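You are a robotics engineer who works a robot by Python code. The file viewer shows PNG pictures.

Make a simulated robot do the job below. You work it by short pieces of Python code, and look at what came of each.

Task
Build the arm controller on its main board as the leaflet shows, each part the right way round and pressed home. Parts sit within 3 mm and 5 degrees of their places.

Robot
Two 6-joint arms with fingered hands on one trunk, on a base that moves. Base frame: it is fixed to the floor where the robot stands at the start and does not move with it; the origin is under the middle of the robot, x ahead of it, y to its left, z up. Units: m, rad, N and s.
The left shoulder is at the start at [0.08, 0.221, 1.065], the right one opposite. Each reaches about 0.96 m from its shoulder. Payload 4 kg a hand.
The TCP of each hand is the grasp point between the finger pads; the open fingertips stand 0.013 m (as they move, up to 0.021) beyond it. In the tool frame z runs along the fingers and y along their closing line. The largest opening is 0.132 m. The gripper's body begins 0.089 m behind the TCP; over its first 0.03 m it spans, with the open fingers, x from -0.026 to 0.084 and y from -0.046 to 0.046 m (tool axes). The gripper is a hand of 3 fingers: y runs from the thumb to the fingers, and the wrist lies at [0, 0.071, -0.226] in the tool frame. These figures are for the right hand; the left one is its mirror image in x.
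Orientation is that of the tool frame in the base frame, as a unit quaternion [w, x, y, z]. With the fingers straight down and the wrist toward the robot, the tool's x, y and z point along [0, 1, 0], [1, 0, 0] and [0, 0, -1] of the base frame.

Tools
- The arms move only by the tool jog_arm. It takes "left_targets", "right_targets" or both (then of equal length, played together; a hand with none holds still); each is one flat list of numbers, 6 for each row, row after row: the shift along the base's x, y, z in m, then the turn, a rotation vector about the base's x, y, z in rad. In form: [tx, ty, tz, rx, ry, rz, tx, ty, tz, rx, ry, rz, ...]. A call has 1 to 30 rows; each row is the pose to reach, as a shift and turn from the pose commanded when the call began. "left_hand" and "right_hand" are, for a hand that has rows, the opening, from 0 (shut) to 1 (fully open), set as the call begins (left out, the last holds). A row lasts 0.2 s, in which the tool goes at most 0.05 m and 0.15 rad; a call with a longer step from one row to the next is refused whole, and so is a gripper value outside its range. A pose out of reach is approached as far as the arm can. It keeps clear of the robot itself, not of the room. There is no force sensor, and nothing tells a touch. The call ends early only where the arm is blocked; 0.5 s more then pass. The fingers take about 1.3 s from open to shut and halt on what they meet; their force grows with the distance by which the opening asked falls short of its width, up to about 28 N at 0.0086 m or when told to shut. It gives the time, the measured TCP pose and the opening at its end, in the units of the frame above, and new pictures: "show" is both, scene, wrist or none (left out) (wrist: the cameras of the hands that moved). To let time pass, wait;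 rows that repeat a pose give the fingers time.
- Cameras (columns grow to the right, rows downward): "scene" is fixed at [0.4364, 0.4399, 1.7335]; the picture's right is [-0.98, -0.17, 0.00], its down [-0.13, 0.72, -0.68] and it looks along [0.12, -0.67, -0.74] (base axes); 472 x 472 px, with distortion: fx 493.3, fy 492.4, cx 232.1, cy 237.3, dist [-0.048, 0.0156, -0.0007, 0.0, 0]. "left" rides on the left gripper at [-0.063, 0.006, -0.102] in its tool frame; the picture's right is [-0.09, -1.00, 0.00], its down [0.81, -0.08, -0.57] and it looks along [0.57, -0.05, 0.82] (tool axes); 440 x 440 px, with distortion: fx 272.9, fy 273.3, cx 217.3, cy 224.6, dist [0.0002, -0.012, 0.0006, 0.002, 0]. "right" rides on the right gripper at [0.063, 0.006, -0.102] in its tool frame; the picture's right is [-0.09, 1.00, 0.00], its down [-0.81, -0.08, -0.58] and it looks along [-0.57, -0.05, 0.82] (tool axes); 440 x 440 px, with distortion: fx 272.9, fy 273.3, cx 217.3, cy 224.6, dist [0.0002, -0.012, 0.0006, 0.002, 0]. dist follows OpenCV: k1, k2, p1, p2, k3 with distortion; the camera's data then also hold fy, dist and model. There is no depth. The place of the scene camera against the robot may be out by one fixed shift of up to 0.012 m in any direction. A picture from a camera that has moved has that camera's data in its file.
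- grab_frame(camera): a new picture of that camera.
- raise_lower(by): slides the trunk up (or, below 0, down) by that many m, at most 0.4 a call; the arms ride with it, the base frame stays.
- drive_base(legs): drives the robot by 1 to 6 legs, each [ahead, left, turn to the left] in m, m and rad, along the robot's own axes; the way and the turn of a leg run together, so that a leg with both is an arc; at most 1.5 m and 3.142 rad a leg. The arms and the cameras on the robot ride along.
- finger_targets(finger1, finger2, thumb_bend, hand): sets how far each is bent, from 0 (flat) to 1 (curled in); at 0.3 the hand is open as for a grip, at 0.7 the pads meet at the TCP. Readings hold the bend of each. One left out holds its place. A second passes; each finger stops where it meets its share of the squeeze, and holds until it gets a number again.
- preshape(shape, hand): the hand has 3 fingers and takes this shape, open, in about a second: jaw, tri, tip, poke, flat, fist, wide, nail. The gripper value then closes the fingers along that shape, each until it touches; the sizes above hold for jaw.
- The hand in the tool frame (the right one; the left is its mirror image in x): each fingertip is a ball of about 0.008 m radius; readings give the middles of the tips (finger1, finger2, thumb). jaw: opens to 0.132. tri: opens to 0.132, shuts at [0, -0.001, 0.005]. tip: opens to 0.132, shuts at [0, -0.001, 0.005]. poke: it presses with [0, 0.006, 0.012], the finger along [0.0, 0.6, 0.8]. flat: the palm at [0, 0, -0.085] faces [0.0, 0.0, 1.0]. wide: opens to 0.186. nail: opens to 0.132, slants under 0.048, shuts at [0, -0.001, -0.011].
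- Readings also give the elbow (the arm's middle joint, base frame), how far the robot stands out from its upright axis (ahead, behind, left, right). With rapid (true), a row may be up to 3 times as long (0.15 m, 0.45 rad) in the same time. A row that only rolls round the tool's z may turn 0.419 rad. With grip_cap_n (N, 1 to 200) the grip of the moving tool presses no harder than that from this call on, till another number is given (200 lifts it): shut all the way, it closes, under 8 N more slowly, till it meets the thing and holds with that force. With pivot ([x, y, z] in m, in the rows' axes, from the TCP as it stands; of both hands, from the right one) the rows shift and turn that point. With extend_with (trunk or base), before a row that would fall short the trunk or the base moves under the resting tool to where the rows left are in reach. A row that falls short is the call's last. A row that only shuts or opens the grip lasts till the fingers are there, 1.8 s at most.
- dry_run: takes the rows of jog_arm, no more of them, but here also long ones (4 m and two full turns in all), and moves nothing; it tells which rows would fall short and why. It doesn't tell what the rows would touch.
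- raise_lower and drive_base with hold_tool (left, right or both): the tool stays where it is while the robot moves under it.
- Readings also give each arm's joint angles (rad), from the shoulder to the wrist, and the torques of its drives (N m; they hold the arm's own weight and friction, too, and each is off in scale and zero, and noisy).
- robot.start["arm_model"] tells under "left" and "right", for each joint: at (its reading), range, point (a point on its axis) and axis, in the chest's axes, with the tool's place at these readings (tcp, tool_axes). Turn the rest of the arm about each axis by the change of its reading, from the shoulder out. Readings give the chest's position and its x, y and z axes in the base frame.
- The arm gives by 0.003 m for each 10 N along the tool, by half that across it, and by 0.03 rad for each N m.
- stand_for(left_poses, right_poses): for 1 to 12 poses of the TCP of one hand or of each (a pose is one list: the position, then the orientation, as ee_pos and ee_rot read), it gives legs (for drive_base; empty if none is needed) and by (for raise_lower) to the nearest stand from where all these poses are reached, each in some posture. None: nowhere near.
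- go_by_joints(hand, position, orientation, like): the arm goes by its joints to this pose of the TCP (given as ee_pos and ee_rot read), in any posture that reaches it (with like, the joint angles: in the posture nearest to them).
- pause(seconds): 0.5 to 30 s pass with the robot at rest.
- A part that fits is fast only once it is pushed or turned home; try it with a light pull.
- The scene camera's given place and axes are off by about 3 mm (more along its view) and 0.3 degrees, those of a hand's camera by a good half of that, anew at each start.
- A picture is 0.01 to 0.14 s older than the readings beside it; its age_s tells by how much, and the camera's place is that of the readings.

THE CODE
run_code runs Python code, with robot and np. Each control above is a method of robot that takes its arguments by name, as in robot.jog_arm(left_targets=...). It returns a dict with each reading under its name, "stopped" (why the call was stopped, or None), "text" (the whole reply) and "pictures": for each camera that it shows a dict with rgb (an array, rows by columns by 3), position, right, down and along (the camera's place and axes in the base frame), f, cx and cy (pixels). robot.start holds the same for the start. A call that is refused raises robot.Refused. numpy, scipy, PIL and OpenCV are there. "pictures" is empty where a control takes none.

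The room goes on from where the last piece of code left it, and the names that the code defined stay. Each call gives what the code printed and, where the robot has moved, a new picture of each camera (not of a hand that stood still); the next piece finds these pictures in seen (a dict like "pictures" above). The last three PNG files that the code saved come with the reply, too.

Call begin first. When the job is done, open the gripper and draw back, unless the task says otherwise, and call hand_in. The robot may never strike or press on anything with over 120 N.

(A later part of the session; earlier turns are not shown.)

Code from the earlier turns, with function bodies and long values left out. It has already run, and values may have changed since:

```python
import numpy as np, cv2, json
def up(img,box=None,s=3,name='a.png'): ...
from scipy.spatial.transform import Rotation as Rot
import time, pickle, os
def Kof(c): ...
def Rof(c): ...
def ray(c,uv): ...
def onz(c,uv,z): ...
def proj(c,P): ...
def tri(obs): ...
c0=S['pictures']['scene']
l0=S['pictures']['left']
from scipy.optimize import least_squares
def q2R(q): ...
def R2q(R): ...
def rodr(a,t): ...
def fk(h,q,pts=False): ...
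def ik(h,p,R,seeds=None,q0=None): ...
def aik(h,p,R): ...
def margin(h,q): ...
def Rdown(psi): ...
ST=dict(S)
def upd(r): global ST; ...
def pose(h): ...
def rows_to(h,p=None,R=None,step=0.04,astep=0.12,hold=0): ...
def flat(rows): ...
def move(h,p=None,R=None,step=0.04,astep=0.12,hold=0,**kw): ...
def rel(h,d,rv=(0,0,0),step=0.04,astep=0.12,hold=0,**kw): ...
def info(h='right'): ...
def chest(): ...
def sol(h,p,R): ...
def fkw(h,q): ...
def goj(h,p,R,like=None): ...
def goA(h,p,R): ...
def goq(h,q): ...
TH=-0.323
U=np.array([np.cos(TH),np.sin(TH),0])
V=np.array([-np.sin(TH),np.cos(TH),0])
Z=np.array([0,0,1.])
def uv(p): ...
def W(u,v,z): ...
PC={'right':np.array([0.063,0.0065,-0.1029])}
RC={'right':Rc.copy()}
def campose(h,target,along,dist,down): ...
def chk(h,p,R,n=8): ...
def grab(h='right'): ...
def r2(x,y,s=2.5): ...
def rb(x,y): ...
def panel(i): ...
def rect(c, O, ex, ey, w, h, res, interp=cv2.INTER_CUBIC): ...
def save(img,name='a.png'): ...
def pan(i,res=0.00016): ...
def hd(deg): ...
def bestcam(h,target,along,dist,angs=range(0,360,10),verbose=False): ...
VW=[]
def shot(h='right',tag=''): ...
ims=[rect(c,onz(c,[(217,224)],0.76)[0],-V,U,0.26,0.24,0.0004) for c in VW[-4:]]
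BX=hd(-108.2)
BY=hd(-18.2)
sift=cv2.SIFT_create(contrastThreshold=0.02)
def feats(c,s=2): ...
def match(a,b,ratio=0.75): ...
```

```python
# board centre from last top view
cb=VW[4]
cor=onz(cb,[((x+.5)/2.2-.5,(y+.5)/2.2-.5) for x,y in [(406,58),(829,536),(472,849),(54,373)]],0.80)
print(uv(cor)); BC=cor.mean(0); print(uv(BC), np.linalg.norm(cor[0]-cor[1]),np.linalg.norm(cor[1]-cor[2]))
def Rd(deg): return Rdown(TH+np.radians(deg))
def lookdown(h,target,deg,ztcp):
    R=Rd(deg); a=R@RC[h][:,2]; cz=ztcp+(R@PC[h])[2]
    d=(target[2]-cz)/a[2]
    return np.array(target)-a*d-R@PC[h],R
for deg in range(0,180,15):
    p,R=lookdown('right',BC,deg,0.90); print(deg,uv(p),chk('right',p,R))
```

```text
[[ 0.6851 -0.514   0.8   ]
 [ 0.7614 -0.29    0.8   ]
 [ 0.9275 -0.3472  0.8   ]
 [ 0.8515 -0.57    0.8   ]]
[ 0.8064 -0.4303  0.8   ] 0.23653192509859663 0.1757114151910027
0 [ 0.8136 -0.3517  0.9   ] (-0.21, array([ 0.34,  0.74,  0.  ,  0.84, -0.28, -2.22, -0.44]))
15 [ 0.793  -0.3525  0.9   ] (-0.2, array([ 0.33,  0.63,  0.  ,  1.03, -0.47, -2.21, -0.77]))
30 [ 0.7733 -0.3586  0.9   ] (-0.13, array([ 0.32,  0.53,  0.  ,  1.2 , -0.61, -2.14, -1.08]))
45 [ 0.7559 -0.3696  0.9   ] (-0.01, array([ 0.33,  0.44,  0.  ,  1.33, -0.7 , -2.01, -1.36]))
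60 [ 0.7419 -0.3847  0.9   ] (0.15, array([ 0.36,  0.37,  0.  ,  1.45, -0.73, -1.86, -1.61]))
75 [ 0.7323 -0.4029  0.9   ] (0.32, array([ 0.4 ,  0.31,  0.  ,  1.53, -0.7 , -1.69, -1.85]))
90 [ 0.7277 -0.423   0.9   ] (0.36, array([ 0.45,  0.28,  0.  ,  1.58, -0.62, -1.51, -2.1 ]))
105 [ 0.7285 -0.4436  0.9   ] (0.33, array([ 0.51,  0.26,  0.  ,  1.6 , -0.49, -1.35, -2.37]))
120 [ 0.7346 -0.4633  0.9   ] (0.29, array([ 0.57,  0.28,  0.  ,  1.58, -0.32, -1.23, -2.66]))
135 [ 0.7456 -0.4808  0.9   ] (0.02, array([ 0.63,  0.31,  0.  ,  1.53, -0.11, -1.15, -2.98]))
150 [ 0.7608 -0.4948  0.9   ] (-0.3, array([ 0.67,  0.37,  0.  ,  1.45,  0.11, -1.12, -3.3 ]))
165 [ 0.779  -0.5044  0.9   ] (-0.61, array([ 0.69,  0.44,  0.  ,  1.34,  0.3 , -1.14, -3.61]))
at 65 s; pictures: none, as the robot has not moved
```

```python
plan=[]
for deg,z,off in [(125,0.90,(0,0)),(105,0.885,(0.02,0.03)),(80,0.90,(0,0)),(55,0.90,(0,0)),(60,0.885,(0,-0.04)),(72,0.885,(0,0.05)),(90,0.94,(0,0))]:
    plan.append(lookdown('right',BC+W(off[0],off[1],0),deg,z))
for al,dn,d in [(-Z+0.3*U,0,0.23),(-Z,-20,0.22),(-Z,10,0.22),(-Z-0.3*V,20,0.22),(-Z+0.4*V,50,0.23),(-Z+1.2*U,0,0.25)]:
    plan.append(campose('right',BC,al,d,hd(dn)))
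for p,R in plan:
    m,q=chk('right',p,R); print(uv(p),m,q)
    if m>0.02 and p[2]>0.875:
        r=move('right',p,R,hold=1); shot(tag='board')
B=[c for c in VW if c['tag']=='board']; print(len(B))
def grid(ims,n):
    ims=list(ims)
    while len(ims)%n: ims.append(np.zeros_like(ims[0]))
    return np.vstack([np.hstack(ims[i:i+n]) for i in range(0,len(ims),n)])
ex=(cor[0]-cor[1]+cor[3]-cor[2]); ex/=np.linalg.norm(ex); BX=ex; BY=np.cross(Z,BX)
save(grid([rect(c,BC,BX,BY,0.25,0.19,0.0007) for c in B],4))
```

```text
[ 0.7378 -0.4695  0.9   ] 0.24 [ 0.59  0.29  0.    1.57 -0.25 -1.2  -2.77]
[ 0.7589 -0.4119  0.885 ] 0.3 [ 0.43  0.29  0.    1.51 -0.54 -1.35 -2.26]
[ 0.7302 -0.4095  0.9   ] 0.38 [ 0.42  0.3   0.    1.55 -0.68 -1.63 -1.93]
[ 0.7461 -0.3792  0.9   ] 0.09 [ 0.35  0.39  0.    1.41 -0.72 -1.91 -1.53]
[ 0.7505 -0.4308  0.885 ] 0.11 [ 0.43  0.44  0.    1.3  -0.71 -1.75 -1.61]
[ 0.7435 -0.3533  0.885 ] 0.25 [ 0.3   0.3   0.    1.51 -0.72 -1.76 -1.71]
[ 0.6998 -0.4203  0.94  ] 0.27 [ 0.47  0.23  0.    1.76 -0.61 -1.61 -2.2 ]
[ 0.768  -0.4307  0.9027] 0.39 [ 0.38  0.57  0.    1.11 -0.72 -1.58 -2.21]
[ 0.7995 -0.4282  0.8994] -9 None
[ 0.7993 -0.4319  0.8994] -9 None
[ 0.7997 -0.4043  0.896 ] 0.44 [ 0.17  0.75  0.    0.58 -1.15 -1.47 -2.15]
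[ 0.8018 -0.4761  0.8995] -0.11 [ 0.47  0.65  0.    0.99 -0.3  -1.24 -3.12]
[ 0.7023 -0.4307  0.8773] 0.53 [ 0.57  0.07  0.    1.76 -0.44 -1.19 -2.11]
12
at 79 s; pictures: scene, right, a.png
```

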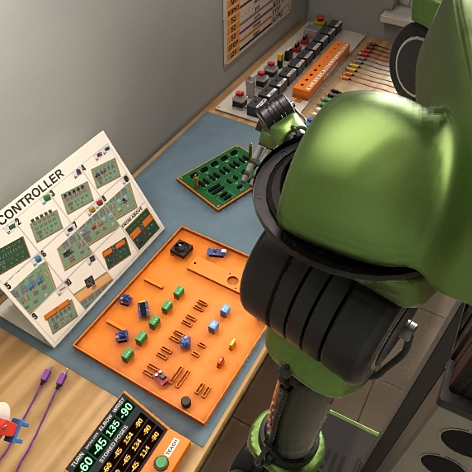

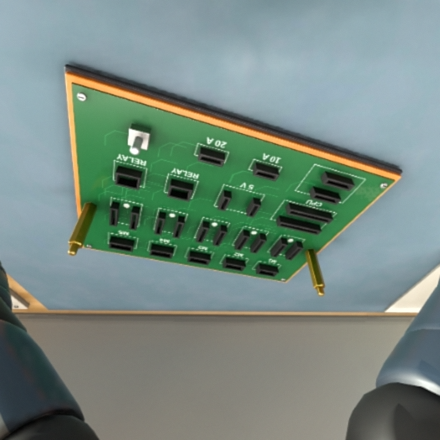

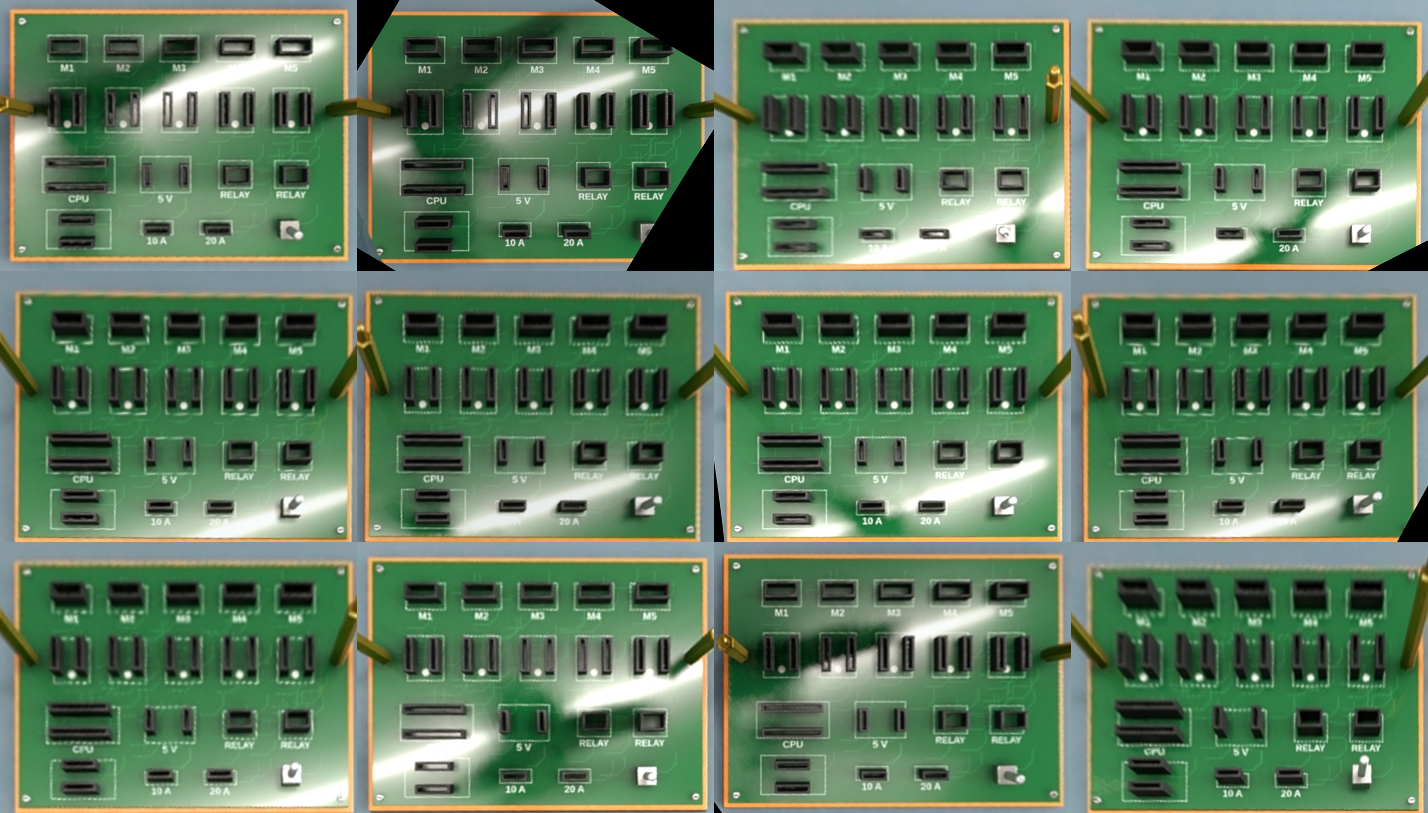

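```python
ref=rect(B[9],BC,BX,BY,0.25,0.19,0.0002); save(ref)
pickle.dump(VW,open('VW.pkl','wb'))
```

```text
at 79 s; pictures: a.png
```

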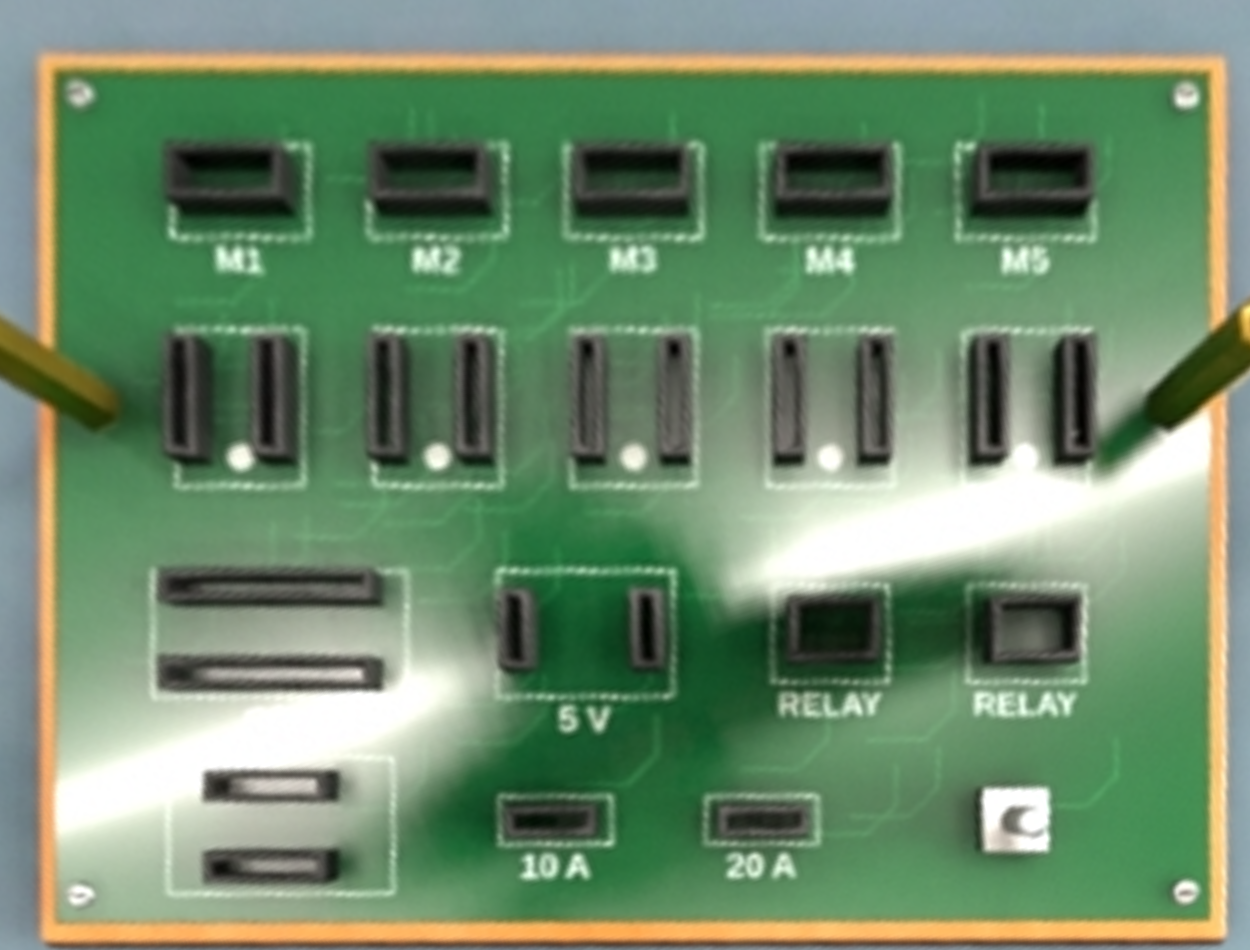

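```python
LMpx={'M1':(240,262,34,17),'M2':(436,261,34,17),'M3':(633,260,34,17),'M4':(830,261,34,17),'M5':(1025,261,34,17),
'd1':(240,459,18,20),'d2':(436,459,18,20),'d3':(633,459,18,20),'d4':(829,459,18,20),
'5V':(584,720,36,19),'R1':(829,705,58,17),'R2':(1024,705,58,17),'10':(556,868,44,18),'20':(761,868,44,18),
'c1':(167,893,22,18),'c2':(393,893,22,18),'c3':(393,758,22,22),'c5':(675,695,22,18),'c6':(305,486,22,18),'c7':(500,486,22,18),'c8':(698,486,22,18),
's1':(79,94,19,19),'s2':(1185,96,19,19),'s3':(79,894,19,19),'s4':(1185,892,19,19)}
def hp(img):
    g=img.astype(np.float32); g=0.5*(g[...,0]+g[...,2])
    return cv2.GaussianBlur(g,(0,0),2.0)
refh=hp(ref); H0,W0=ref.shape[:2]
TPL={k:refh[y-b:y+b+1,x-a:x+a+1].copy() for k,(x,y,a,b) in LMpx.items()}
LM={k:np.array([(x-(W0-1)/2)*2e-4,-(y-(H0-1)/2)*2e-4,0.]) for k,(x,y,a,b) in LMpx.items()}
def subpix(Rm):
    _,mx,_,(x,y)=cv2.minMaxLoc(Rm)
    if x==0 or y==0 or x==Rm.shape[1]-1 or y==Rm.shape[0]-1: return None,mx
    dx=0.5*(Rm[y,x-1]-Rm[y,x+1])/(Rm[y,x-1]-2*mx+Rm[y,x+1]); dy=0.5*(Rm[y-1,x]-Rm[y+1,x])/(Rm[y-1,x]-2*mx+Rm[y+1,x])
    return np.array([x+dx,y+dy]),mx
def findLM(c,O,Rb,search=0.004,thr=0.75,keys=None):
    out={}
    for k in (keys or LM):
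        T=TPL[k]; P=O+Rb@LM[k]; px=proj(c,P)[0]
        if not(12<px[0]<428 and 12<px[1]<428) or (P-c['position'])@c['along']<0.03: continue
        s=int(search/2e-4)
        im=rect(c,P,Rb[:,0],Rb[:,1],(T.shape[1]+2*s)*2e-4,(T.shape[0]+2*s)*2e-4,2e-4)
        Rm=cv2.matchTemplate(hp(im),T,cv2.TM_CCOEFF_NORMED); xy,mx=subpix(Rm)
        if xy is None or mx<thr: continue
        d=(xy-s)*2e-4
        out[k]=proj(c,P+Rb[:,0]*d[0]-Rb[:,1]*d[1])[0]
    return out
def withpose(c,pos,Rw):
    d=dict(c); d['position']=pos; d['right'],d['down'],d['along']=Rw.T; return d
def camcorr(c,he,dp=None):
    # he: 6 corrections in camera frame; dp: 6 per-view corrections (world shift, world turn)
    Rw=Rot.from_matrix(Rof(c).T).as_matrix(); pos=np.array(c['position'])+Rw@he[:3]; Rw=Rw@Rot.from_rotvec(he[3:]).as_matrix()
    if dp is not None: pos=pos+dp[:3]; Rw=Rot.from_rotvec(dp[3:]).as_matrix()@Rw
    return withpose(c,pos,Rw)
BO=BC.copy(); RB=np.c_[BX,BY,Z]
OBS=[findLM(c,BO,RB,0.009,0.8) for c in B]; print([len(o) for o in OBS])
keys=list(LM)
def BA(views,OBS,BO,RB,sp=0.0005,sr=0.002,he0=np.zeros(6)):
    n=len(views); L0_=np.array([LM[k] for k in keys]); isS=np.array([k[0]=='s' for k in keys])
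    def unpack(x):
        he=x[:6]; O=BO+x[6:9]; Rb=Rot.from_rotvec(x[9:12]).as_matrix()@RB
        L=L0_+x[12:12+3*len(keys)].reshape(-1,3); D=x[12+3*len(keys):].reshape(n,6); return he,O,Rb,L,D
    def f(x,parts=False):
        he,O,Rb,L,D=unpack(x); res=[]
        for c,o,d in zip(views,OBS,D):
            if not o: continue
            idx=[keys.index(k) for k in o]
            res.append(((proj(camcorr(c,he,d),O+L[idx]@Rb.T)-np.array(list(o.values())))/0.25).ravel())
        if parts: return res
        dl=L-L0_
        pri=[he[:3]/0.003,he[3:]/0.005,(D[:,:3]/sp).ravel(),(D[:,3:]/sr).ravel(),dl[:,:2].ravel()/0.01,L[:,2]/np.where(isS,0.003,1e-5),x[9:11]/0.002]
        return np.concatenate(res+pri)
    x0=np.zeros(12+3*len(keys)+6*n); x0[:6]=he0
    r=least_squares(f,x0,loss='soft_l1',f_scale=1.5,x_scale=1e-3,max_nfev=30)
    return unpack(r.x),f(r.x,True)
t=time.time()
(he,O,Rb,L,D),res=BA(B,OBS,BO,RB)
print(time.time()-t,he,uv(O),Rb[:,2]); print(np.c_[D[:,:3]*1000,np.degrees(D[:,3:])]); print([round(float(np.median(np.abs(x)))*.25,2) for x in res])
```

```text
[18, 15, 19, 17, 22, 19, 20, 19, 22, 25, 20, 21]
13.597234725952148 [ 0.0019  0.0004  0.0034 -0.001  -0.002   0.0003] [ 0.8087 -0.4298  0.7942] [-0.0008 -0.0023  1.    ]
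[[-1.3954 -0.0966  0.3477  0.046   0.1218 -0.0183]
 [ 0.0008 -0.1763 -0.6016 -0.0621  0.0245 -0.0543]
 [ 0.6307 -0.022   0.2784 -0.0033 -0.0861 -0.1644]
 [-0.7113 -0.4353  0.6545 -0.1112 -0.042   0.3314]
 [ 0.8931  0.1468 -0.3925 -0.0027 -0.0302  0.3525]
 [-0.9006 -0.2361  0.3815 -0.1906  0.1452  0.267 ]
 [ 0.1281  0.1852  0.184   0.039   0.0206 -0.0748]
 [ 0.1293  0.7834  0.9426  0.0311 -0.0892 -0.1481]
 [ 0.0172  0.3806 -0.047   0.1281 -0.0174  0.0003]
 [ 0.2411 -0.6327 -0.3837 -0.0713  0.087  -0.047 ]
 [ 0.0805  0.4101 -0.4309  0.0065 -0.0732 -0.1056]
 [ 0.1162 -0.1966 -0.9816 -0.0005  0.0285  0.0314]]
[0.08, 0.07, 0.06, 0.07, 0.06, 0.06, 0.05, 0.06, 0.06, 0.07, 0.07, 0.05]
at 79 s; pictures: none, as the robot has not moved
```

```python
HE={'right':he.copy()}
Ld=dict(zip(keys,L))
sc=np.array([Ld[k] for k in ('s1','s2','s3','s4')]); ctr=sc.mean(0); ctr[2]=0
dd=np.array([Ld[k] for k in ('d1','d2','d3','d4')]); 
ang=np.mean([np.arctan2(*(sc[1]-sc[0])[1::-1]),np.arctan2(*(sc[3]-sc[2])[1::-1]),np.arctan2(*(Ld['M5']-Ld['M1'])[1::-1])])
Rz=Rot.from_rotvec([0,0,ang]).as_matrix()
BO=O+Rb@ctr; RB=Rb@Rz
for k in keys: LM[k]=Rz.T@(Ld[k]-ctr); print(k,np.round(LM[k]*1000,2),end='; ')
print(np.degrees(ang))
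BR=[camcorr(c,he,d) for c,d in zip(B,D)]
def bw(x,y,z=0): return BO+RB@np.array([x,y,z])
def stack(views,P,w,h,res,Rb=None):
    Rb=RB if Rb is None else Rb
    ims=np.array([rect(c,P,Rb[:,0],Rb[:,1],w,h,res) for c in views]).astype(np.float32)
    return ims
for hgt in (0.005,0.006,0.007,0.0075,0.008,0.0085,0.009,0.010):
    ims=stack(BR[:11],bw(0,0,hgt),0.2,0.15,0.0004); g=ims.mean(3); m=np.median(g,0)
    dark=cv2.erode((m<95).astype(np.uint8),np.ones((2,2)))>0
    print(hgt,dark.sum(),(g.max(0)<125).sum())
im=np.median(stack(BR[:11],bw(0,0,0.008),0.24,0.18,0.0002),0); save((255*(im/255)**0.7).astype(np.uint8))
```

```text
M1 [-79.3  47.1  -0. ]; M2 [-39.77  47.22  -0.  ]; M3 [-0.01 47.39  0.  ]; M4 [39.73 47.29  0.  ]; M5 [79.33 47.35  0.  ]; d1 [-79.45   7.28   0.  ]; d2 [-40.03   7.3   -0.  ]; d3 [-0.27  7.39 -0.  ]; d4 [39.58  7.58 -0.  ]; 5V [-10.1  -45.49  -0.  ]; R1 [ 39.27 -42.4   -0.  ]; R2 [ 78.99 -42.65   0.  ]; 10 [-15.8  -75.35  -0.  ]; 20 [ 25.54 -75.39   0.  ]; c1 [-94.13 -80.24   0.  ]; c2 [-48.64 -80.29   0.  ]; c3 [-48.63 -53.09   0.  ]; c5 [  8.46 -40.55   0.  ]; c6 [-66.33   1.91   0.  ]; c7 [-27.19   1.73   0.  ]; c8 [12.93  1.85 -0.  ]; s1 [-111.18   80.45    0.52]; s2 [111.32  80.18   0.98]; s3 [-111.13  -80.27    1.02]; s4 [110.99 -80.36   1.36]; 0.05752238847608265
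0.005 114287 60843
0.006 115030 60239
0.007 115750 59433
0.0075 116174 59045
0.008 116690 58555
0.0085 117252 58044
0.009 117677 57562
0.01 117709 55700
at 79 s; pictures: a.png
```

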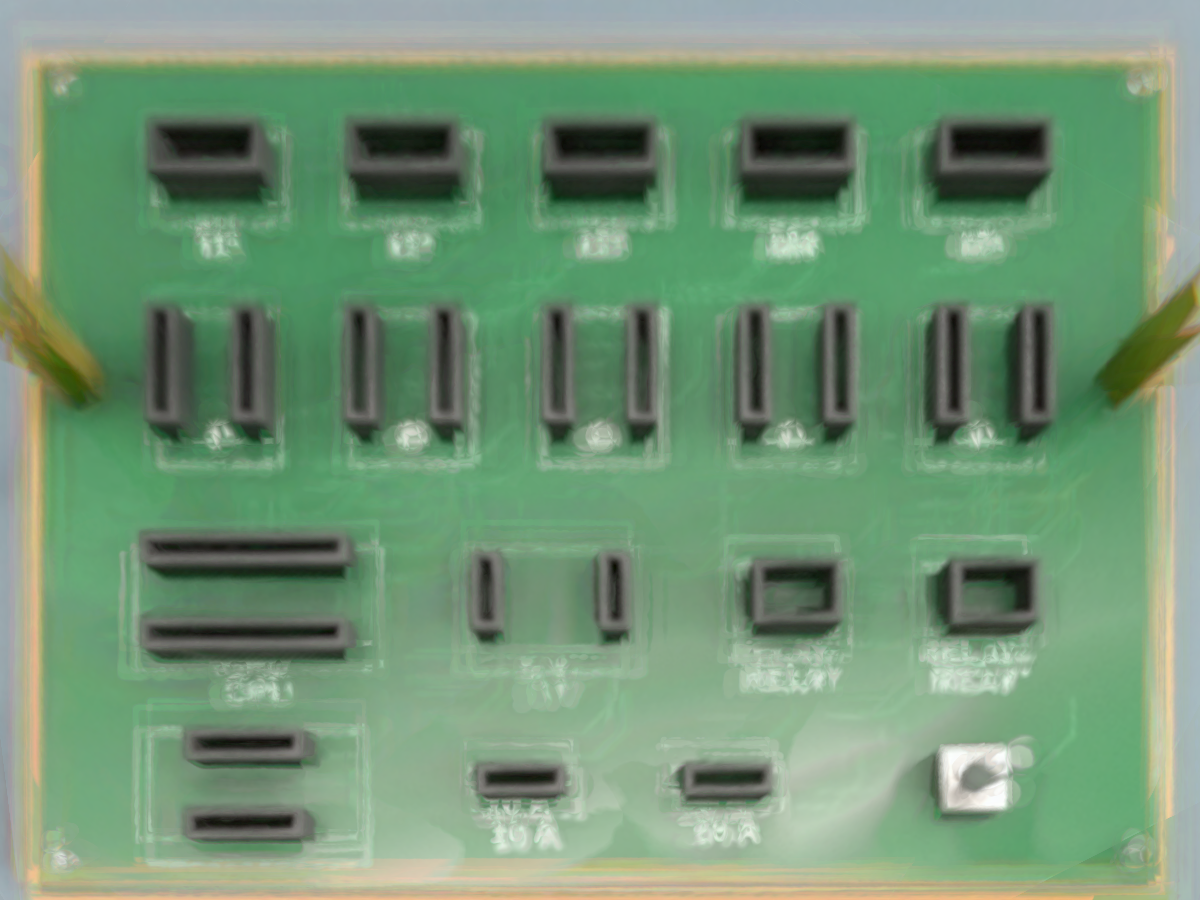

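```python
pitch=np.mean([(LM['M5'][0]-LM['M1'][0])/4,(LM['d4'][0]-LM['d1'][0])/3,LM['R2'][0]-LM['R1'][0]]); print(pitch)
for k in keys: LM[k]=LM[k]*0.04/pitch
OBS=[findLM(c,BO,RB,0.002,0.8) for c in BR]; print([len(o) for o in OBS])
def BA2(views,OBS,BO,RB,sp=0.0006,sr=0.0025):
    n=len(views)
    def unpack(x): return x[:6],BO+x[6:9],Rot.from_rotvec(x[9:12]).as_matrix()@RB,x[12:].reshape(n,6)
    def f(x,parts=False):
        he,O,Rb,D=unpack(x); res=[]
        for c,o,d in zip(views,OBS,D):
            L=np.array([LM[k] for k in o]); w=np.array([0.5 if k[0]=='s' else 0.2 for k in o])[:,None]
            res.append(((proj(camcorr(c,he,d),O+L@Rb.T)-np.array(list(o.values())))/w).ravel())
        if parts: return res
        return np.concatenate(res+[he[:2]/0.0015,he[2:3]/0.003,he[3:]/0.003,(D[:,:3]/sp).ravel(),(D[:,3:]/sr).ravel(),x[9:11]/0.0005])
    r=least_squares(f,np.zeros(12+6*n),loss='soft_l1',f_scale=2,x_scale=1e-3,max_nfev=30)
    cov=np.linalg.inv(r.jac.T@r.jac); print('sd',np.sqrt(np.diag(cov))[:12]*1000)
    return unpack(r.x),f(r.x,True)
(he,O,Rb,D),res=BA2(B,OBS,BO,RB)
print(he,uv(O),Rb[:,2]); print(np.c_[D[:,:3]*1000,np.degrees(D[:,3:])]); print([round(float(np.median(np.abs(x)))*.2,2) for x in res])
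HE['right']=he.copy(); BO=O; RB=Rb
BR=[camcorr(c,he,d) for c,d in zip(B,D)]
def gam(im,g=0.6): return (255*(np.clip(im,0,255)/255)**g).astype(np.uint8)
rows=[]
for hgt in (0.006,0.007,0.008,0.009):
    rows.append(np.hstack([gam(2*np.mean(stack(BR[:11],bw(x,y,hgt),0.036,0.03,0.0001),0),0.8) for x,y in ((0,0.062),(0,0.018),(0.04,-0.028),(-0.015,-0.066))]))
save(np.vstack(rows))
```

```text
0.03968476076282471
[18, 15, 20, 17, 22, 18, 20, 19, 22, 25, 20, 21]
sd [0.5707 0.4846 0.774  0.9894 1.2145 1.8008 0.4348 0.5866 0.7927 0.4809 0.4828 1.9791]
[ 0.0018  0.0006  0.0019 -0.0009 -0.0018 -0.0002] [ 0.8047 -0.4304  0.7939] [-0.0008 -0.0024  1.    ]
[[-1.2068 -0.0624  0.4002  0.0217  0.1348 -0.0122]
 [ 0.1091 -0.1922 -1.1796 -0.0815  0.0212 -0.0625]
 [ 0.4911 -0.051   0.2525 -0.03   -0.0978 -0.1972]
 [-0.5549 -0.4837  0.6835 -0.0732 -0.0445  0.3211]
 [ 0.99    0.1623 -0.3803  0.0003 -0.0186  0.34  ]
 [-0.6721 -0.2922  0.3741 -0.1725  0.1542  0.2629]
 [ 0.2135 -0.0194  0.1272  0.0337  0.0076 -0.0994]
 [ 0.2952  1.0904  0.8949  0.0529 -0.104  -0.1537]
 [-0.1991  0.4785  0.284   0.1261 -0.0177 -0.0101]
 [ 0.2357 -0.6562 -0.3192 -0.0835  0.0677 -0.0594]
 [ 0.0709  0.3983 -0.4081 -0.0165 -0.105  -0.1039]
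 [ 0.0117 -0.161  -1.0719 -0.0063  0.0239  0.0051]]
[0.06, 0.07, 0.06, 0.05, 0.06, 0.04, 0.05, 0.05, 0.05, 0.06, 0.06, 0.04]
at 79 s; pictures: a.png
```

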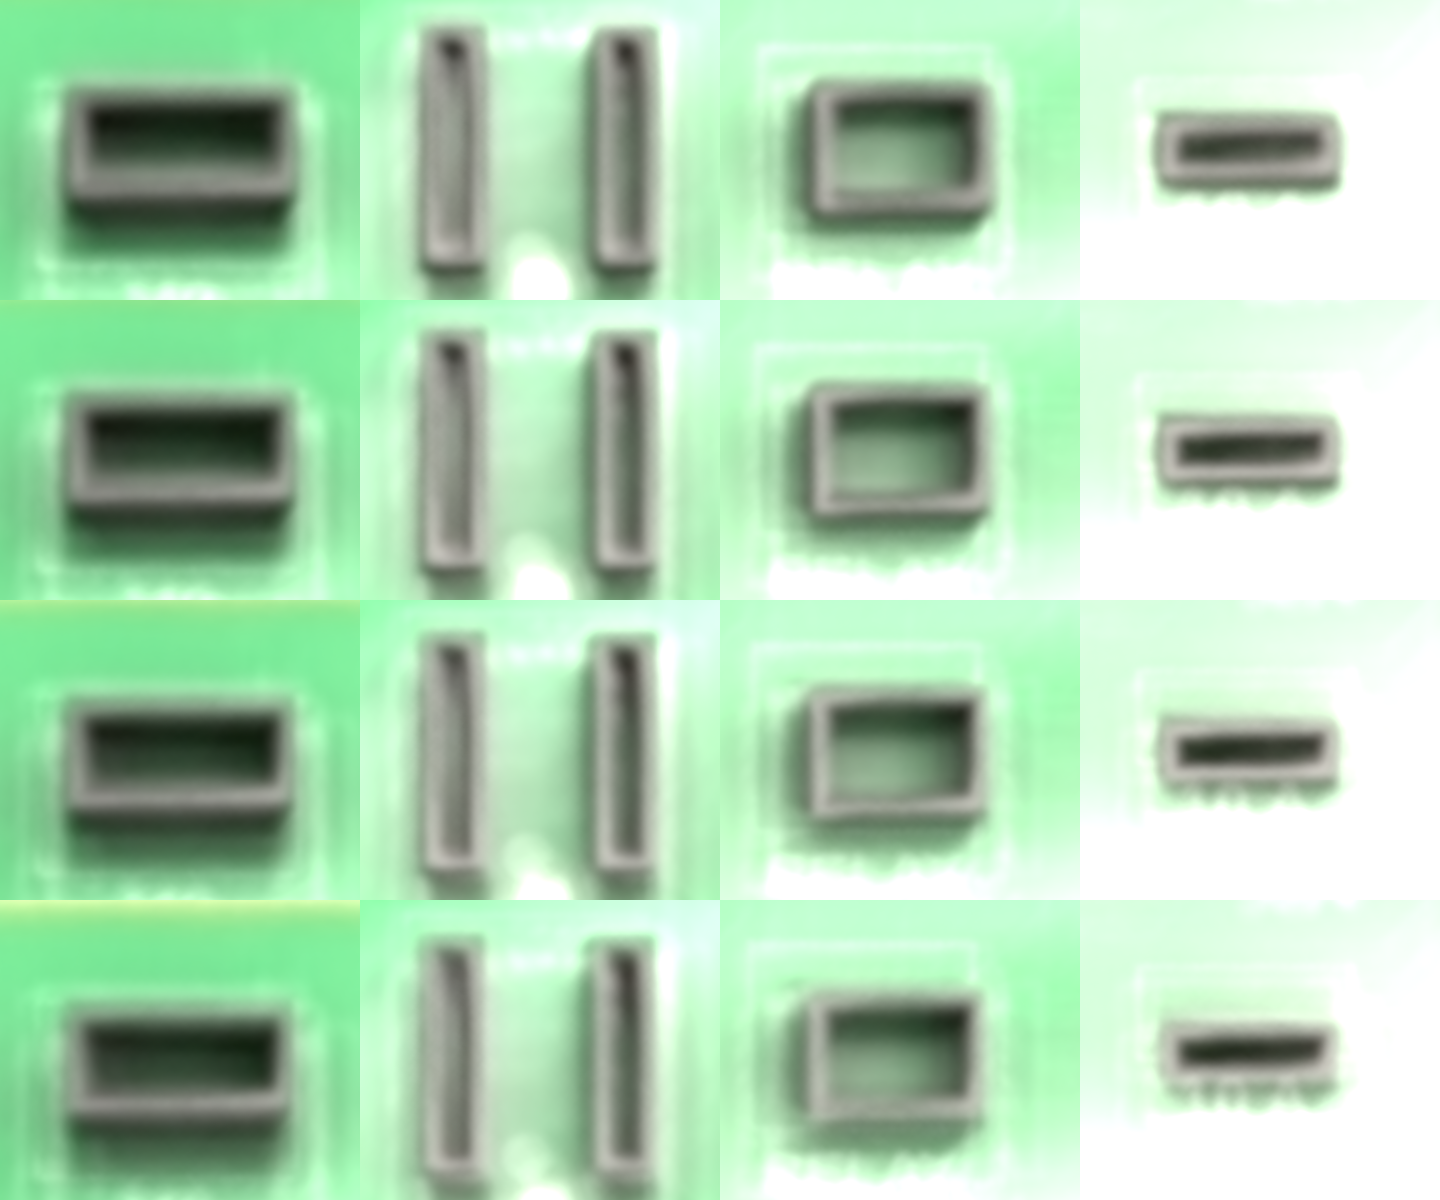

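```python
r=move('right',W(0.68,-0.36,0.93),Rd(90))
def grip(h,val,cap=None,n=2,**kw):
    if cap is not None: kw['grip_cap_n']=cap
    return upd(robot.jog_arm(**{h+'_targets':[0.]*6*n,h+'_hand':float(val)},**kw))
ims=[]
for sh in ('jaw','tri','tip','nail'):
    upd(robot.preshape(shape=sh,hand='right'))
    for val in (0.3,0.15,0.0):
        r=grip('right',val,n=5); print(sh,val,r['right_grip_width'],r['right_bend'],r['right_fingertips'])
        if val==0.15: ims.append(grab()['rgb'])
    grip('right',0.5)
save(grid(ims,2))
```

```text
jaw 0.3 0.0412 [0.58, 0.58, 0.57] [[0.0116, 0.0275, 0.0048], [-0.0119, 0.0283, 0.0056], [0.0002, -0.0298, 0.0038]]
jaw 0.15 0.0216 [0.64, 0.64, 0.63] [[0.0121, 0.0185, 0.005], [-0.0118, 0.0179, 0.0053], [-0.0003, -0.0192, 0.0035]]
jaw 0.0 0.0001 [0.73, 0.73, 0.75] [[0.011, -0.0003, 0.0029], [-0.0116, -0.0009, 0.0031], [0.0003, -0.0001, -0.0001]]
tri 0.3 0.0397 [0.58, 0.58, 0.58] [[0.0123, 0.0282, 0.0043], [-0.0121, 0.0282, 0.0049], [0.0001, -0.0289, 0.0041]]
tri 0.15 0.0203 [0.64, 0.64, 0.64] [[0.012, 0.0175, 0.0067], [-0.012, 0.018, 0.0062], [-0.0001, -0.0191, 0.0038]]
tri 0.0 0.0 [0.74, 0.74, 0.74] [[0.0121, 0.0, 0.0032], [-0.0123, 0.0001, 0.0031], [-0.0001, -0.0001, -0.0006]]
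tip 0.3 0.0384 [0.58, 0.58, 0.58] [[0.0114, 0.0273, 0.0051], [-0.0118, 0.0269, 0.0046], [0.0002, -0.0286, 0.0037]]
tip 0.15 0.0199 [0.65, 0.65, 0.64] [[0.0122, 0.017, 0.0046], [-0.0114, 0.0168, 0.0052], [0.0, -0.0194, 0.004]]
tip 0.0 0.0002 [0.73, 0.73, 0.73] [[0.0117, 0.0009, 0.0029], [-0.0128, 0.0006, 0.0025], [0.0001, 0.0021, -0.0003]]
nail 0.3 0.04 [0.62, 0.62, 0.48] [[0.012, 0.0277, -0.011], [-0.0118, 0.0272, -0.0109], [-0.0008, -0.029, -0.0122]]
nail 0.15 0.0197 [0.7, 0.7, 0.48] [[0.0122, 0.0184, -0.0111], [-0.0112, 0.0182, -0.0115], [0.0, -0.0194, -0.0124]]
nail 0.0 0.0 [0.77, 0.77, 0.63] [[0.0123, 0.0021, -0.0121], [-0.0116, 0.0017, -0.0122], [0.0, -0.0014, -0.0149]]
at 114 s; pictures: scene, right, a.png
```

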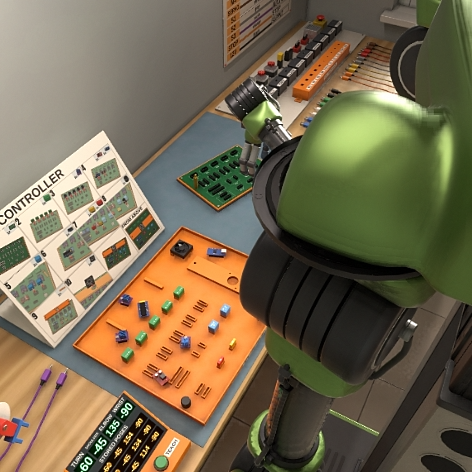

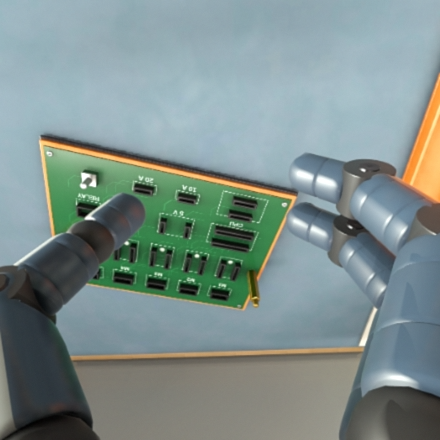

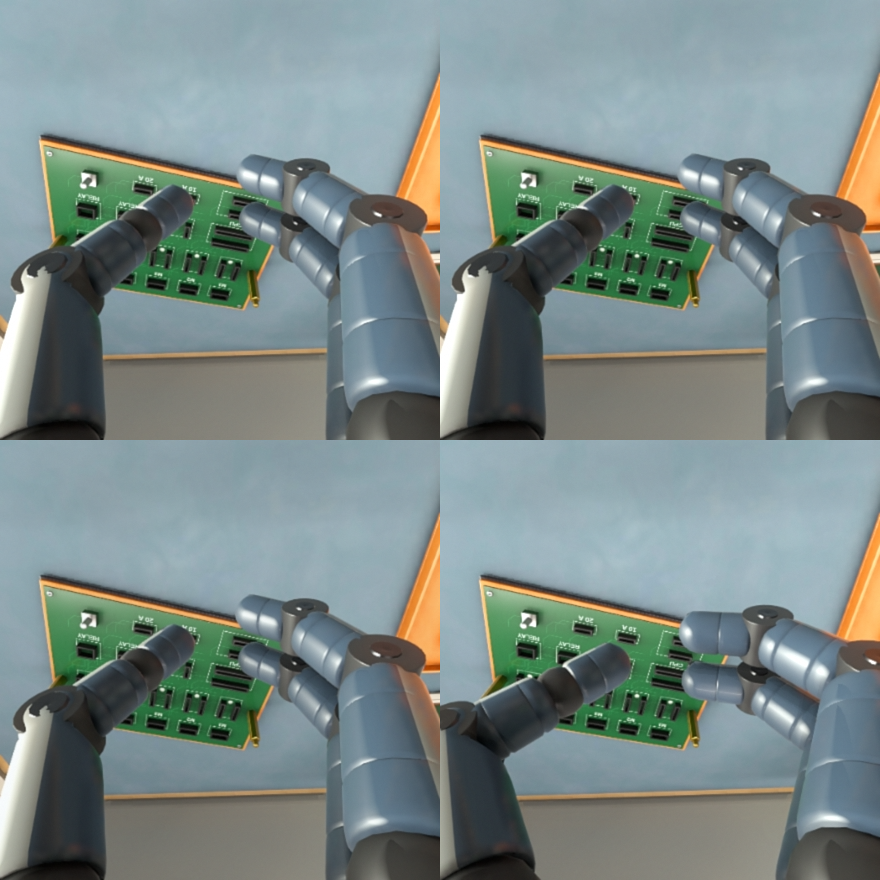

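```python
def toolcam(h='right'):
    Rw=RC[h]; he=HE.get(h,np.zeros(6)); Rw=Rot.from_matrix(Rw).as_matrix()
    c={k:B[0][k] for k in ('f','fy','cx','cy','dist')}
    return withpose(c,PC[h]+Rw@he[:3],Rw@Rot.from_rotvec(he[3:]).as_matrix())
# average nominal mount over the views
pcs=np.array([c['R'].T@(c['position']-c['p']) for c in VW]); print(pcs.mean(0),pcs.std(0))
rcs=Rot.from_matrix([c['R'].T@Rof(c).T for c in VW]); print(np.degrees((rcs*rcs.mean().inv()).as_rotvec().std(0)))
PC['right']=pcs.mean(0); RC['right']=rcs.mean().as_matrix()
TC=toolcam(); print(TC['position'])
out=[]
for im in (ims[0],ims[2]):
  row=[]
  for x in (0.0,0.012):
    c=dict(TC); c['rgb']=im
    o=rect(c,np.array([x,0,-0.02]),np.array([0,1.,0]),np.array([0,0,-1.]),0.14,0.09,0.0002).copy()
    for yy in range(-60,61,10): cv2.line(o,(int(349.5+yy*5),0),(int(349.5+yy*5),449),(255,255,0) if yy else (255,0,0),1)
    for zz in range(-60,21,10): cv2.line(o,(0,int(224.5+(zz+20)*5)),(699,int(224.5+(zz+20)*5)),(255,255,0) if zz else (255,0,0),1)
    row.append(o)
  out.append(np.hstack(row))
save(np.vstack(out))
```

```text
[ 0.0623  0.0062 -0.1019] [0.0008 0.0008 0.0007]
[0.0664 0.0759 0.0801]
[ 0.0605  0.0078 -0.1007]
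at 114 s; pictures: a.png
```

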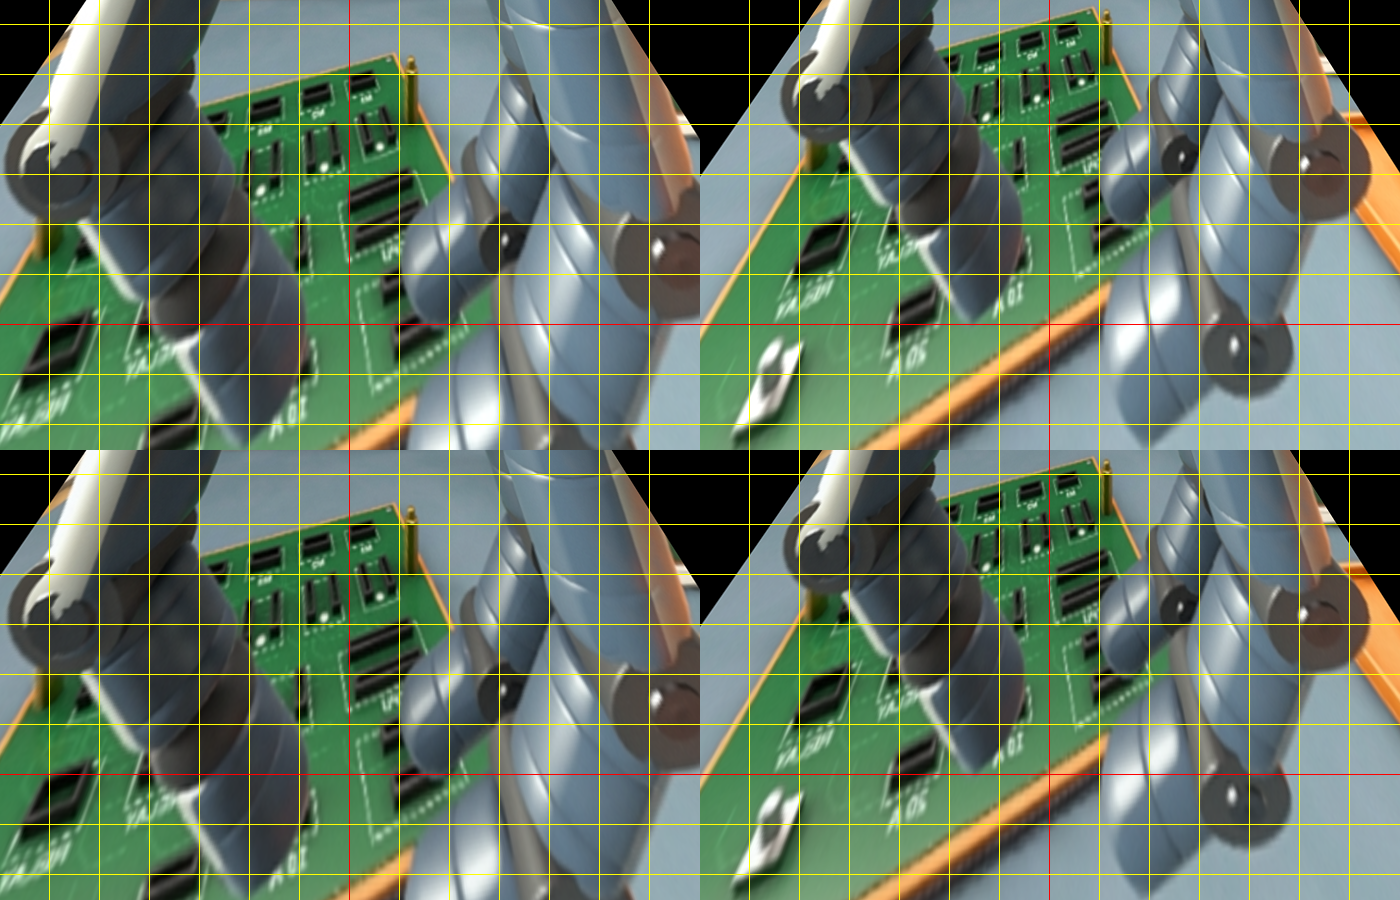

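```python
PC['left']=np.array([-0.0623,0.0062,-0.1019])
pr=W(0.64,0.0,0.93); Rr=Rd(160); print(chk('right',pr,Rr))
for al in (-hd(70),):
  for dn in (Z,-Z,U,-U):
    p,R=campose('left',pr+0.02*Z,al,0.25,dn); print(uv(p),sol('left',p,R),chk('left',p,R))
```

```text
(0.35, array([-0.54, -0.11,  0.  ,  2.14, -0.52, -1.54, -2.37]))
[0.685  0.1227 0.9425] [(array([ 0.06,  0.01,  0.  ,  1.75,  1.09, -1.32,  2.98]), 0.02), (array([ 0.06,  0.01,  0.  ,  1.75, -2.05,  1.32, -0.16]), 0.69)] (-0.67, array([ 0.06,  0.01,  0.  ,  1.75,  1.09, -1.32,  2.98]))
[0.6844 0.1229 0.9575] [] (-9, None)
[0.6777 0.1253 0.9497] [(array([-0.07,  0.56,  0.  ,  0.84,  0.63, -2.02, -2.41]), -0.01), (array([-0.07,  0.56,  0.  ,  0.84, -2.52,  2.02,  0.73]), -0.01)] (-0.87, array([-0.07,  0.56,  0.  ,  0.84,  0.63, -2.02,  3.87]))
[0.6917 0.1202 0.9503] [(array([ 0.12, -0.  ,  0.  ,  1.2 ,  2.25, -1.75,  1.11]), 0.25), (array([ 0.12, -0.  ,  0.  ,  1.2 , -0.89,  1.75, -2.03]), 0.25)] (-0.85, array([ 0.12, -0.  ,  0.  ,  1.2 ,  2.25, -1.75,  1.11]))
at 114 s; pictures: none, as the robot has not moved
```

```python
upd(robot.preshape(shape='jaw',hand='right'))
r=move('right',W(0.64,-0.1,0.96),Rd(130))
p,R=campose('right',W(0.75,0.42,0.9),hd(75)-0.35*Z,0.5,Z); print(uv(p),chk('right',p,R))
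r=move('right',p,R); c=shot(tag='room')
up(np.rot90(c['rgb'],2).copy(),None,2)
```

```text
[0.6567 0.0705 1.0187] (0.2, array([-0.36, -0.18,  0.  ,  2.34,  0.03, -1.22, -2.37]))
at 120 s; pictures: scene, right, a.png
```

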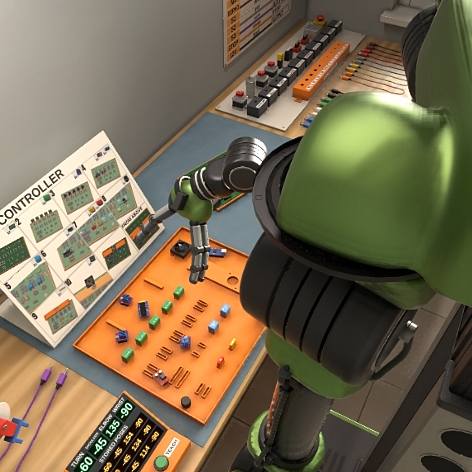

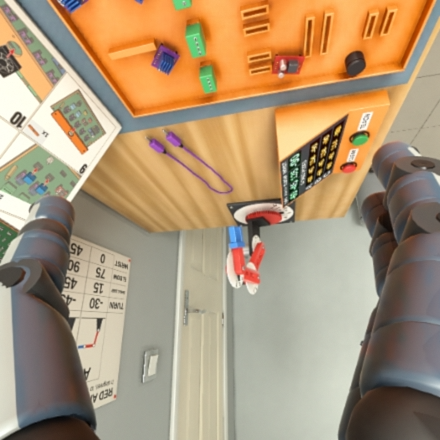

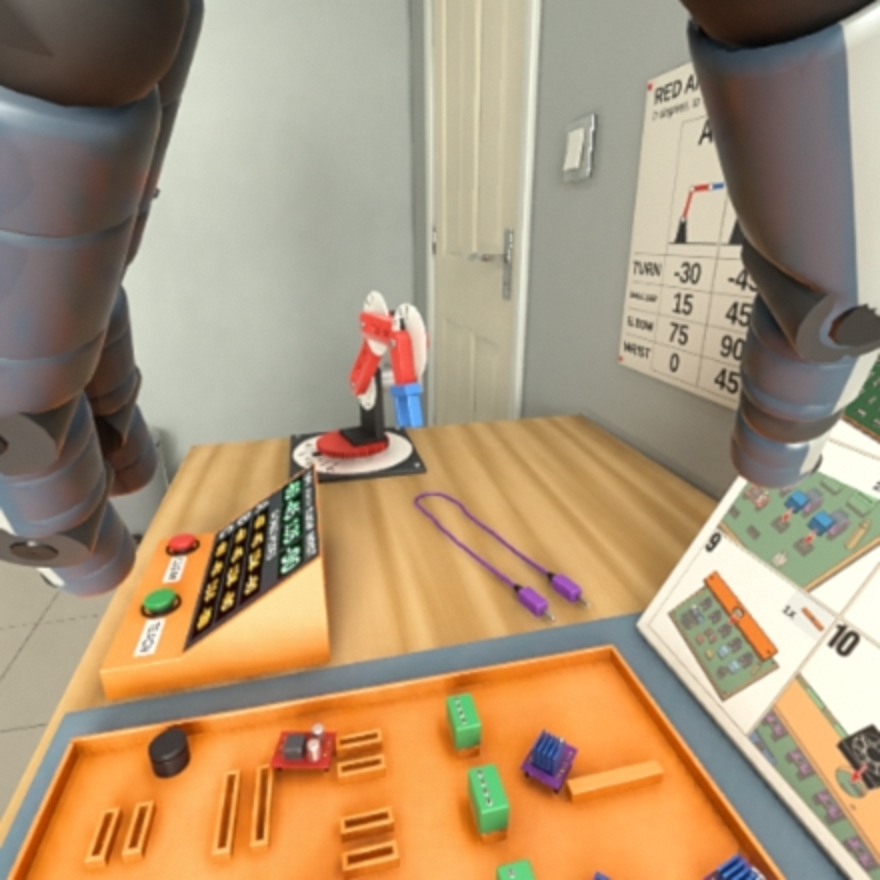

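```python
print('left leg',uv(onz(l0,[(250,80),(246,91),(238,72)],0.0)))
print('leg',uv(onz(c0,[(281.5,360.5),(274,358)],0.0)))
print('edge',uv(onz(VW[3],[(362,150),(385,300),(372,220)],0.782)))
print('base',uv(onz(VW[3],[(412,105),(440,235)],0.25)))
def solA(h,stand,chz,u,v,z,deg):
    p=np.array([u-stand[0]-0.004,v-stand[1],z-chz]); so=aik(h,p,Rdown(np.radians(deg)))
    so=[s for s in so if s[5]<0]
    return (margin(h,so[0]),so[0]) if so else (-9,None)
for stand in [(0.22,-0.1),(0.22,-0.2),(0.22,-0.3)]:
  for chz in (1.33,1.40):
    print(stand,chz)
    for nm,(u,v,z,deg) in dict(M1=(0.888,-0.373,0.83,161.5),M5=(0.838,-0.526,0.83,161.5),M1x=(0.888,-0.373,0.83,71.5),M5x=(0.838,-0.526,0.83,71.5),knob=(0.718,-0.48,0.83,161.5),oled=(0.765,-0.34,0.83,161.5),T1=(0.70,0.17,0.81,178),T5=(0.70,-0.01,0.81,178)).items():
        print('  ',nm,round(solA('right',stand,chz,u,v,z,deg)[0],2),end='')
    print()
```

```text
left leg [[0.559  0.7256 0.    ]
 [0.5572 0.7502 0.    ]
 [0.5906 0.7251 0.    ]]
leg [[ 0.5557 -0.3663  0.    ]
 [ 0.5861 -0.3622  0.    ]]
edge [[0.459  0.0846 0.782 ]
 [0.4614 0.2024 0.782 ]
 [0.4607 0.1395 0.782 ]]
base [[-0.0027 -0.1091  0.25  ]
 [-0.0165  0.2545  0.25  ]]
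(0.22, -0.1) 1.33
   M1 0.14   M5 -0.09   M1x 0.15   M5x 0.25   knob -0.09   oled 0.18   T1 0.72   T5 0.64
(0.22, -0.1) 1.4
   M1 0.18   M5 -0.08   M1x 0.34   M5x 0.41   knob -0.08   oled 0.23   T1 0.71   T5 0.74
(0.22, -0.2) 1.33
   M1 0.33   M5 0.01   M1x 0.07   M5x 0.12   knob 0.07   oled 0.41   T1 -9   T5 0.66
(0.22, -0.2) 1.4
   M1 0.4   M5 0.03   M1x 0.29   M5x 0.27   knob 0.1   oled 0.48   T1 -9   T5 0.83
(0.22, -0.3) 1.33
   M1 0.52   M5 0.22   M1x 0.07   M5x 0.01   knob 0.33   oled 0.59   T1 -9   T5 0.75
(0.22, -0.3) 1.4
   M1 0.62   M5 0.27   M1x -9   M5x 0.17   knob 0.4   oled 0.7   T1 -9   T5 0.53
at 120 s; pictures: none, as the robot has not moved
```

```python
r=move('right',W(0.66,0.0,0.98),Rd(150))
def base_uv():
    x,y,h=ST['robot x, y, heading']; return np.array([x*U[0]+y*U[1],x*V[0]+y*V[1]]),h
def drive(u,v):
    b,h=base_uv(); d=(u-b[0])*U+(v-b[1])*V
    a=np.array([np.cos(h),np.sin(h),0]); l=np.array([-np.sin(h),np.cos(h),0])
    r=upd(robot.drive_base(legs=[[float(d@a),float(d@l),float(TH-h)]])); print('base',base_uv()); return r
r=drive(0.215,-0.2)
pr=W(0.66,-0.28,0.95); Rr=Rd(150); print(chk('right',pr,Rr))
pl,Rl=campose('left',pr+0.02*Z,-hd(60),0.25,Z); print(uv(pl),sol('left',pl,Rl))
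q0=np.array(ST['left_joint angles']); q1=[s[0] for s in sol('left',pl,Rl) if s[0][5]>0][0]
for t in np.linspace(0,1,9): print(uv(fkw('left',q0+(q1-q0)*t)[0]))
```

```text
base (array([ 0.2114, -0.1995]), -0.326)
(0.26, array([-0.51, -0.01,  0.  ,  2.09, -0.59, -1.66, -2.29]))
[ 0.7256 -0.167   0.9625] [(array([ 0.02,  0.23,  0.  ,  1.53,  1.13, -1.44,  2.93]), 0.07), (array([ 0.02,  0.23,  0.  ,  1.53, -2.02,  1.44, -0.21]), 0.57)]
[0.3986 0.5371 1.0672]
[0.4718 0.5742 1.1232]
[0.5795 0.5612 1.1834]
[0.7048 0.4877 1.2257]
[0.8176 0.3569 1.2321]
[0.8854 0.1906 1.195 ]
[0.8877 0.0248 1.1221]
[ 0.826  -0.1021  1.0345]
[ 0.7254 -0.1655  0.96  ]
at 124 s; pictures: scene, right, left
```

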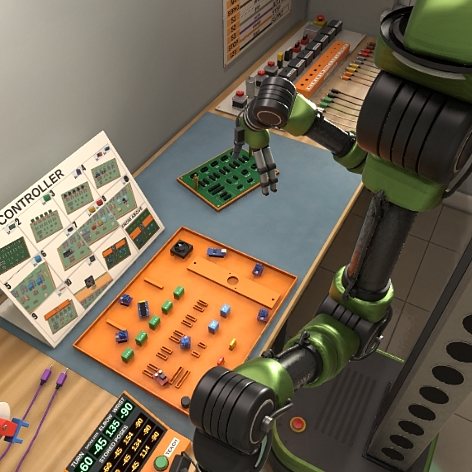

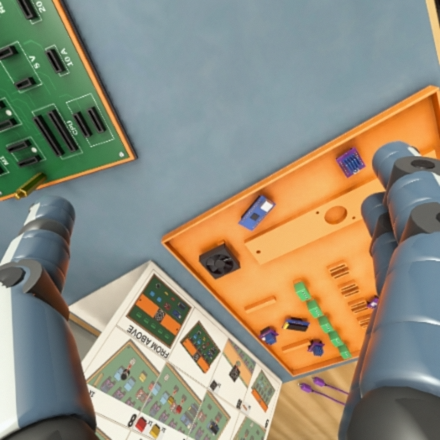

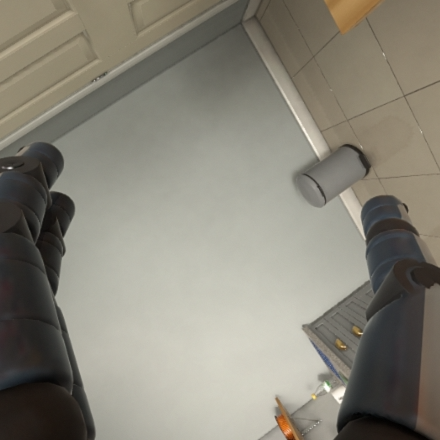

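```python
qA=np.array([1.45,0.0,0,2.15,-2.0,1.3,-0.2]); qB=np.array([0.6,0.0,0,2.05,-2.0,1.3,-0.2]); qC=np.array([0.25,0.05,0,1.9,-2.0,1.4,-0.2])
for a,b in ((q0,qA),(qA,qB),(qB,qC)):
    for t in np.linspace(0,1,6): print(uv(fkw('left',a+(b-a)*t)[0]),end='')
    print()
```

```text
[0.3986 0.5371 1.0672][0.3601 0.5909 1.194 ][0.3986 0.5683 1.3016][0.4918 0.5091 1.3148][0.5618 0.4456 1.2213][0.5439 0.3802 1.0837]
[0.5439 0.3802 1.0837][0.6008 0.3334 1.0769][0.649  0.2775 1.0701][0.6871 0.2141 1.0633][0.7139 0.1449 1.0564][0.7286 0.0721 1.0496]
[0.7286 0.0721 1.0496][0.7302 0.0418 1.0412][0.7296 0.0115 1.033 ][ 0.7266 -0.0187  1.0252][ 0.7213 -0.0485  1.0175][ 0.7138 -0.0777  1.0101]
at 124 s; pictures: none, as the robot has not moved
```

```python
r=move('right',pr,Rr)
for q in (q0+(qA-q0)*.35,q0+(qA-q0)*.7,qA,qB):
    r=goq('left',q); print(uv(pose('left')[0]),ST['left_joint angles'])
upd(robot.preshape(shape='wide',hand='left'))
print(chk('left',pl,Rl))
```

```text
[0.3799 0.5808 1.2835] [1.398, 0.002, 0.0, 2.189, -0.855, -0.585, -0.476]
[0.5336 0.4783 1.2812] [1.431, 0.002, 0.0, 2.166, -1.473, 0.436, -0.318]
[0.5431 0.3803 1.0864] [1.459, 0.003, 0.0, 2.154, -1.995, 1.311, -0.195]
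[0.7274 0.0736 1.0519] [0.607, -0.005, 0.0, 2.063, -1.993, 1.311, -0.199]
(0.55, array([ 0.02,  0.23,  0.  ,  1.53, -2.01,  1.44, -0.22]))
at 135 s; pictures: scene, right, left
```

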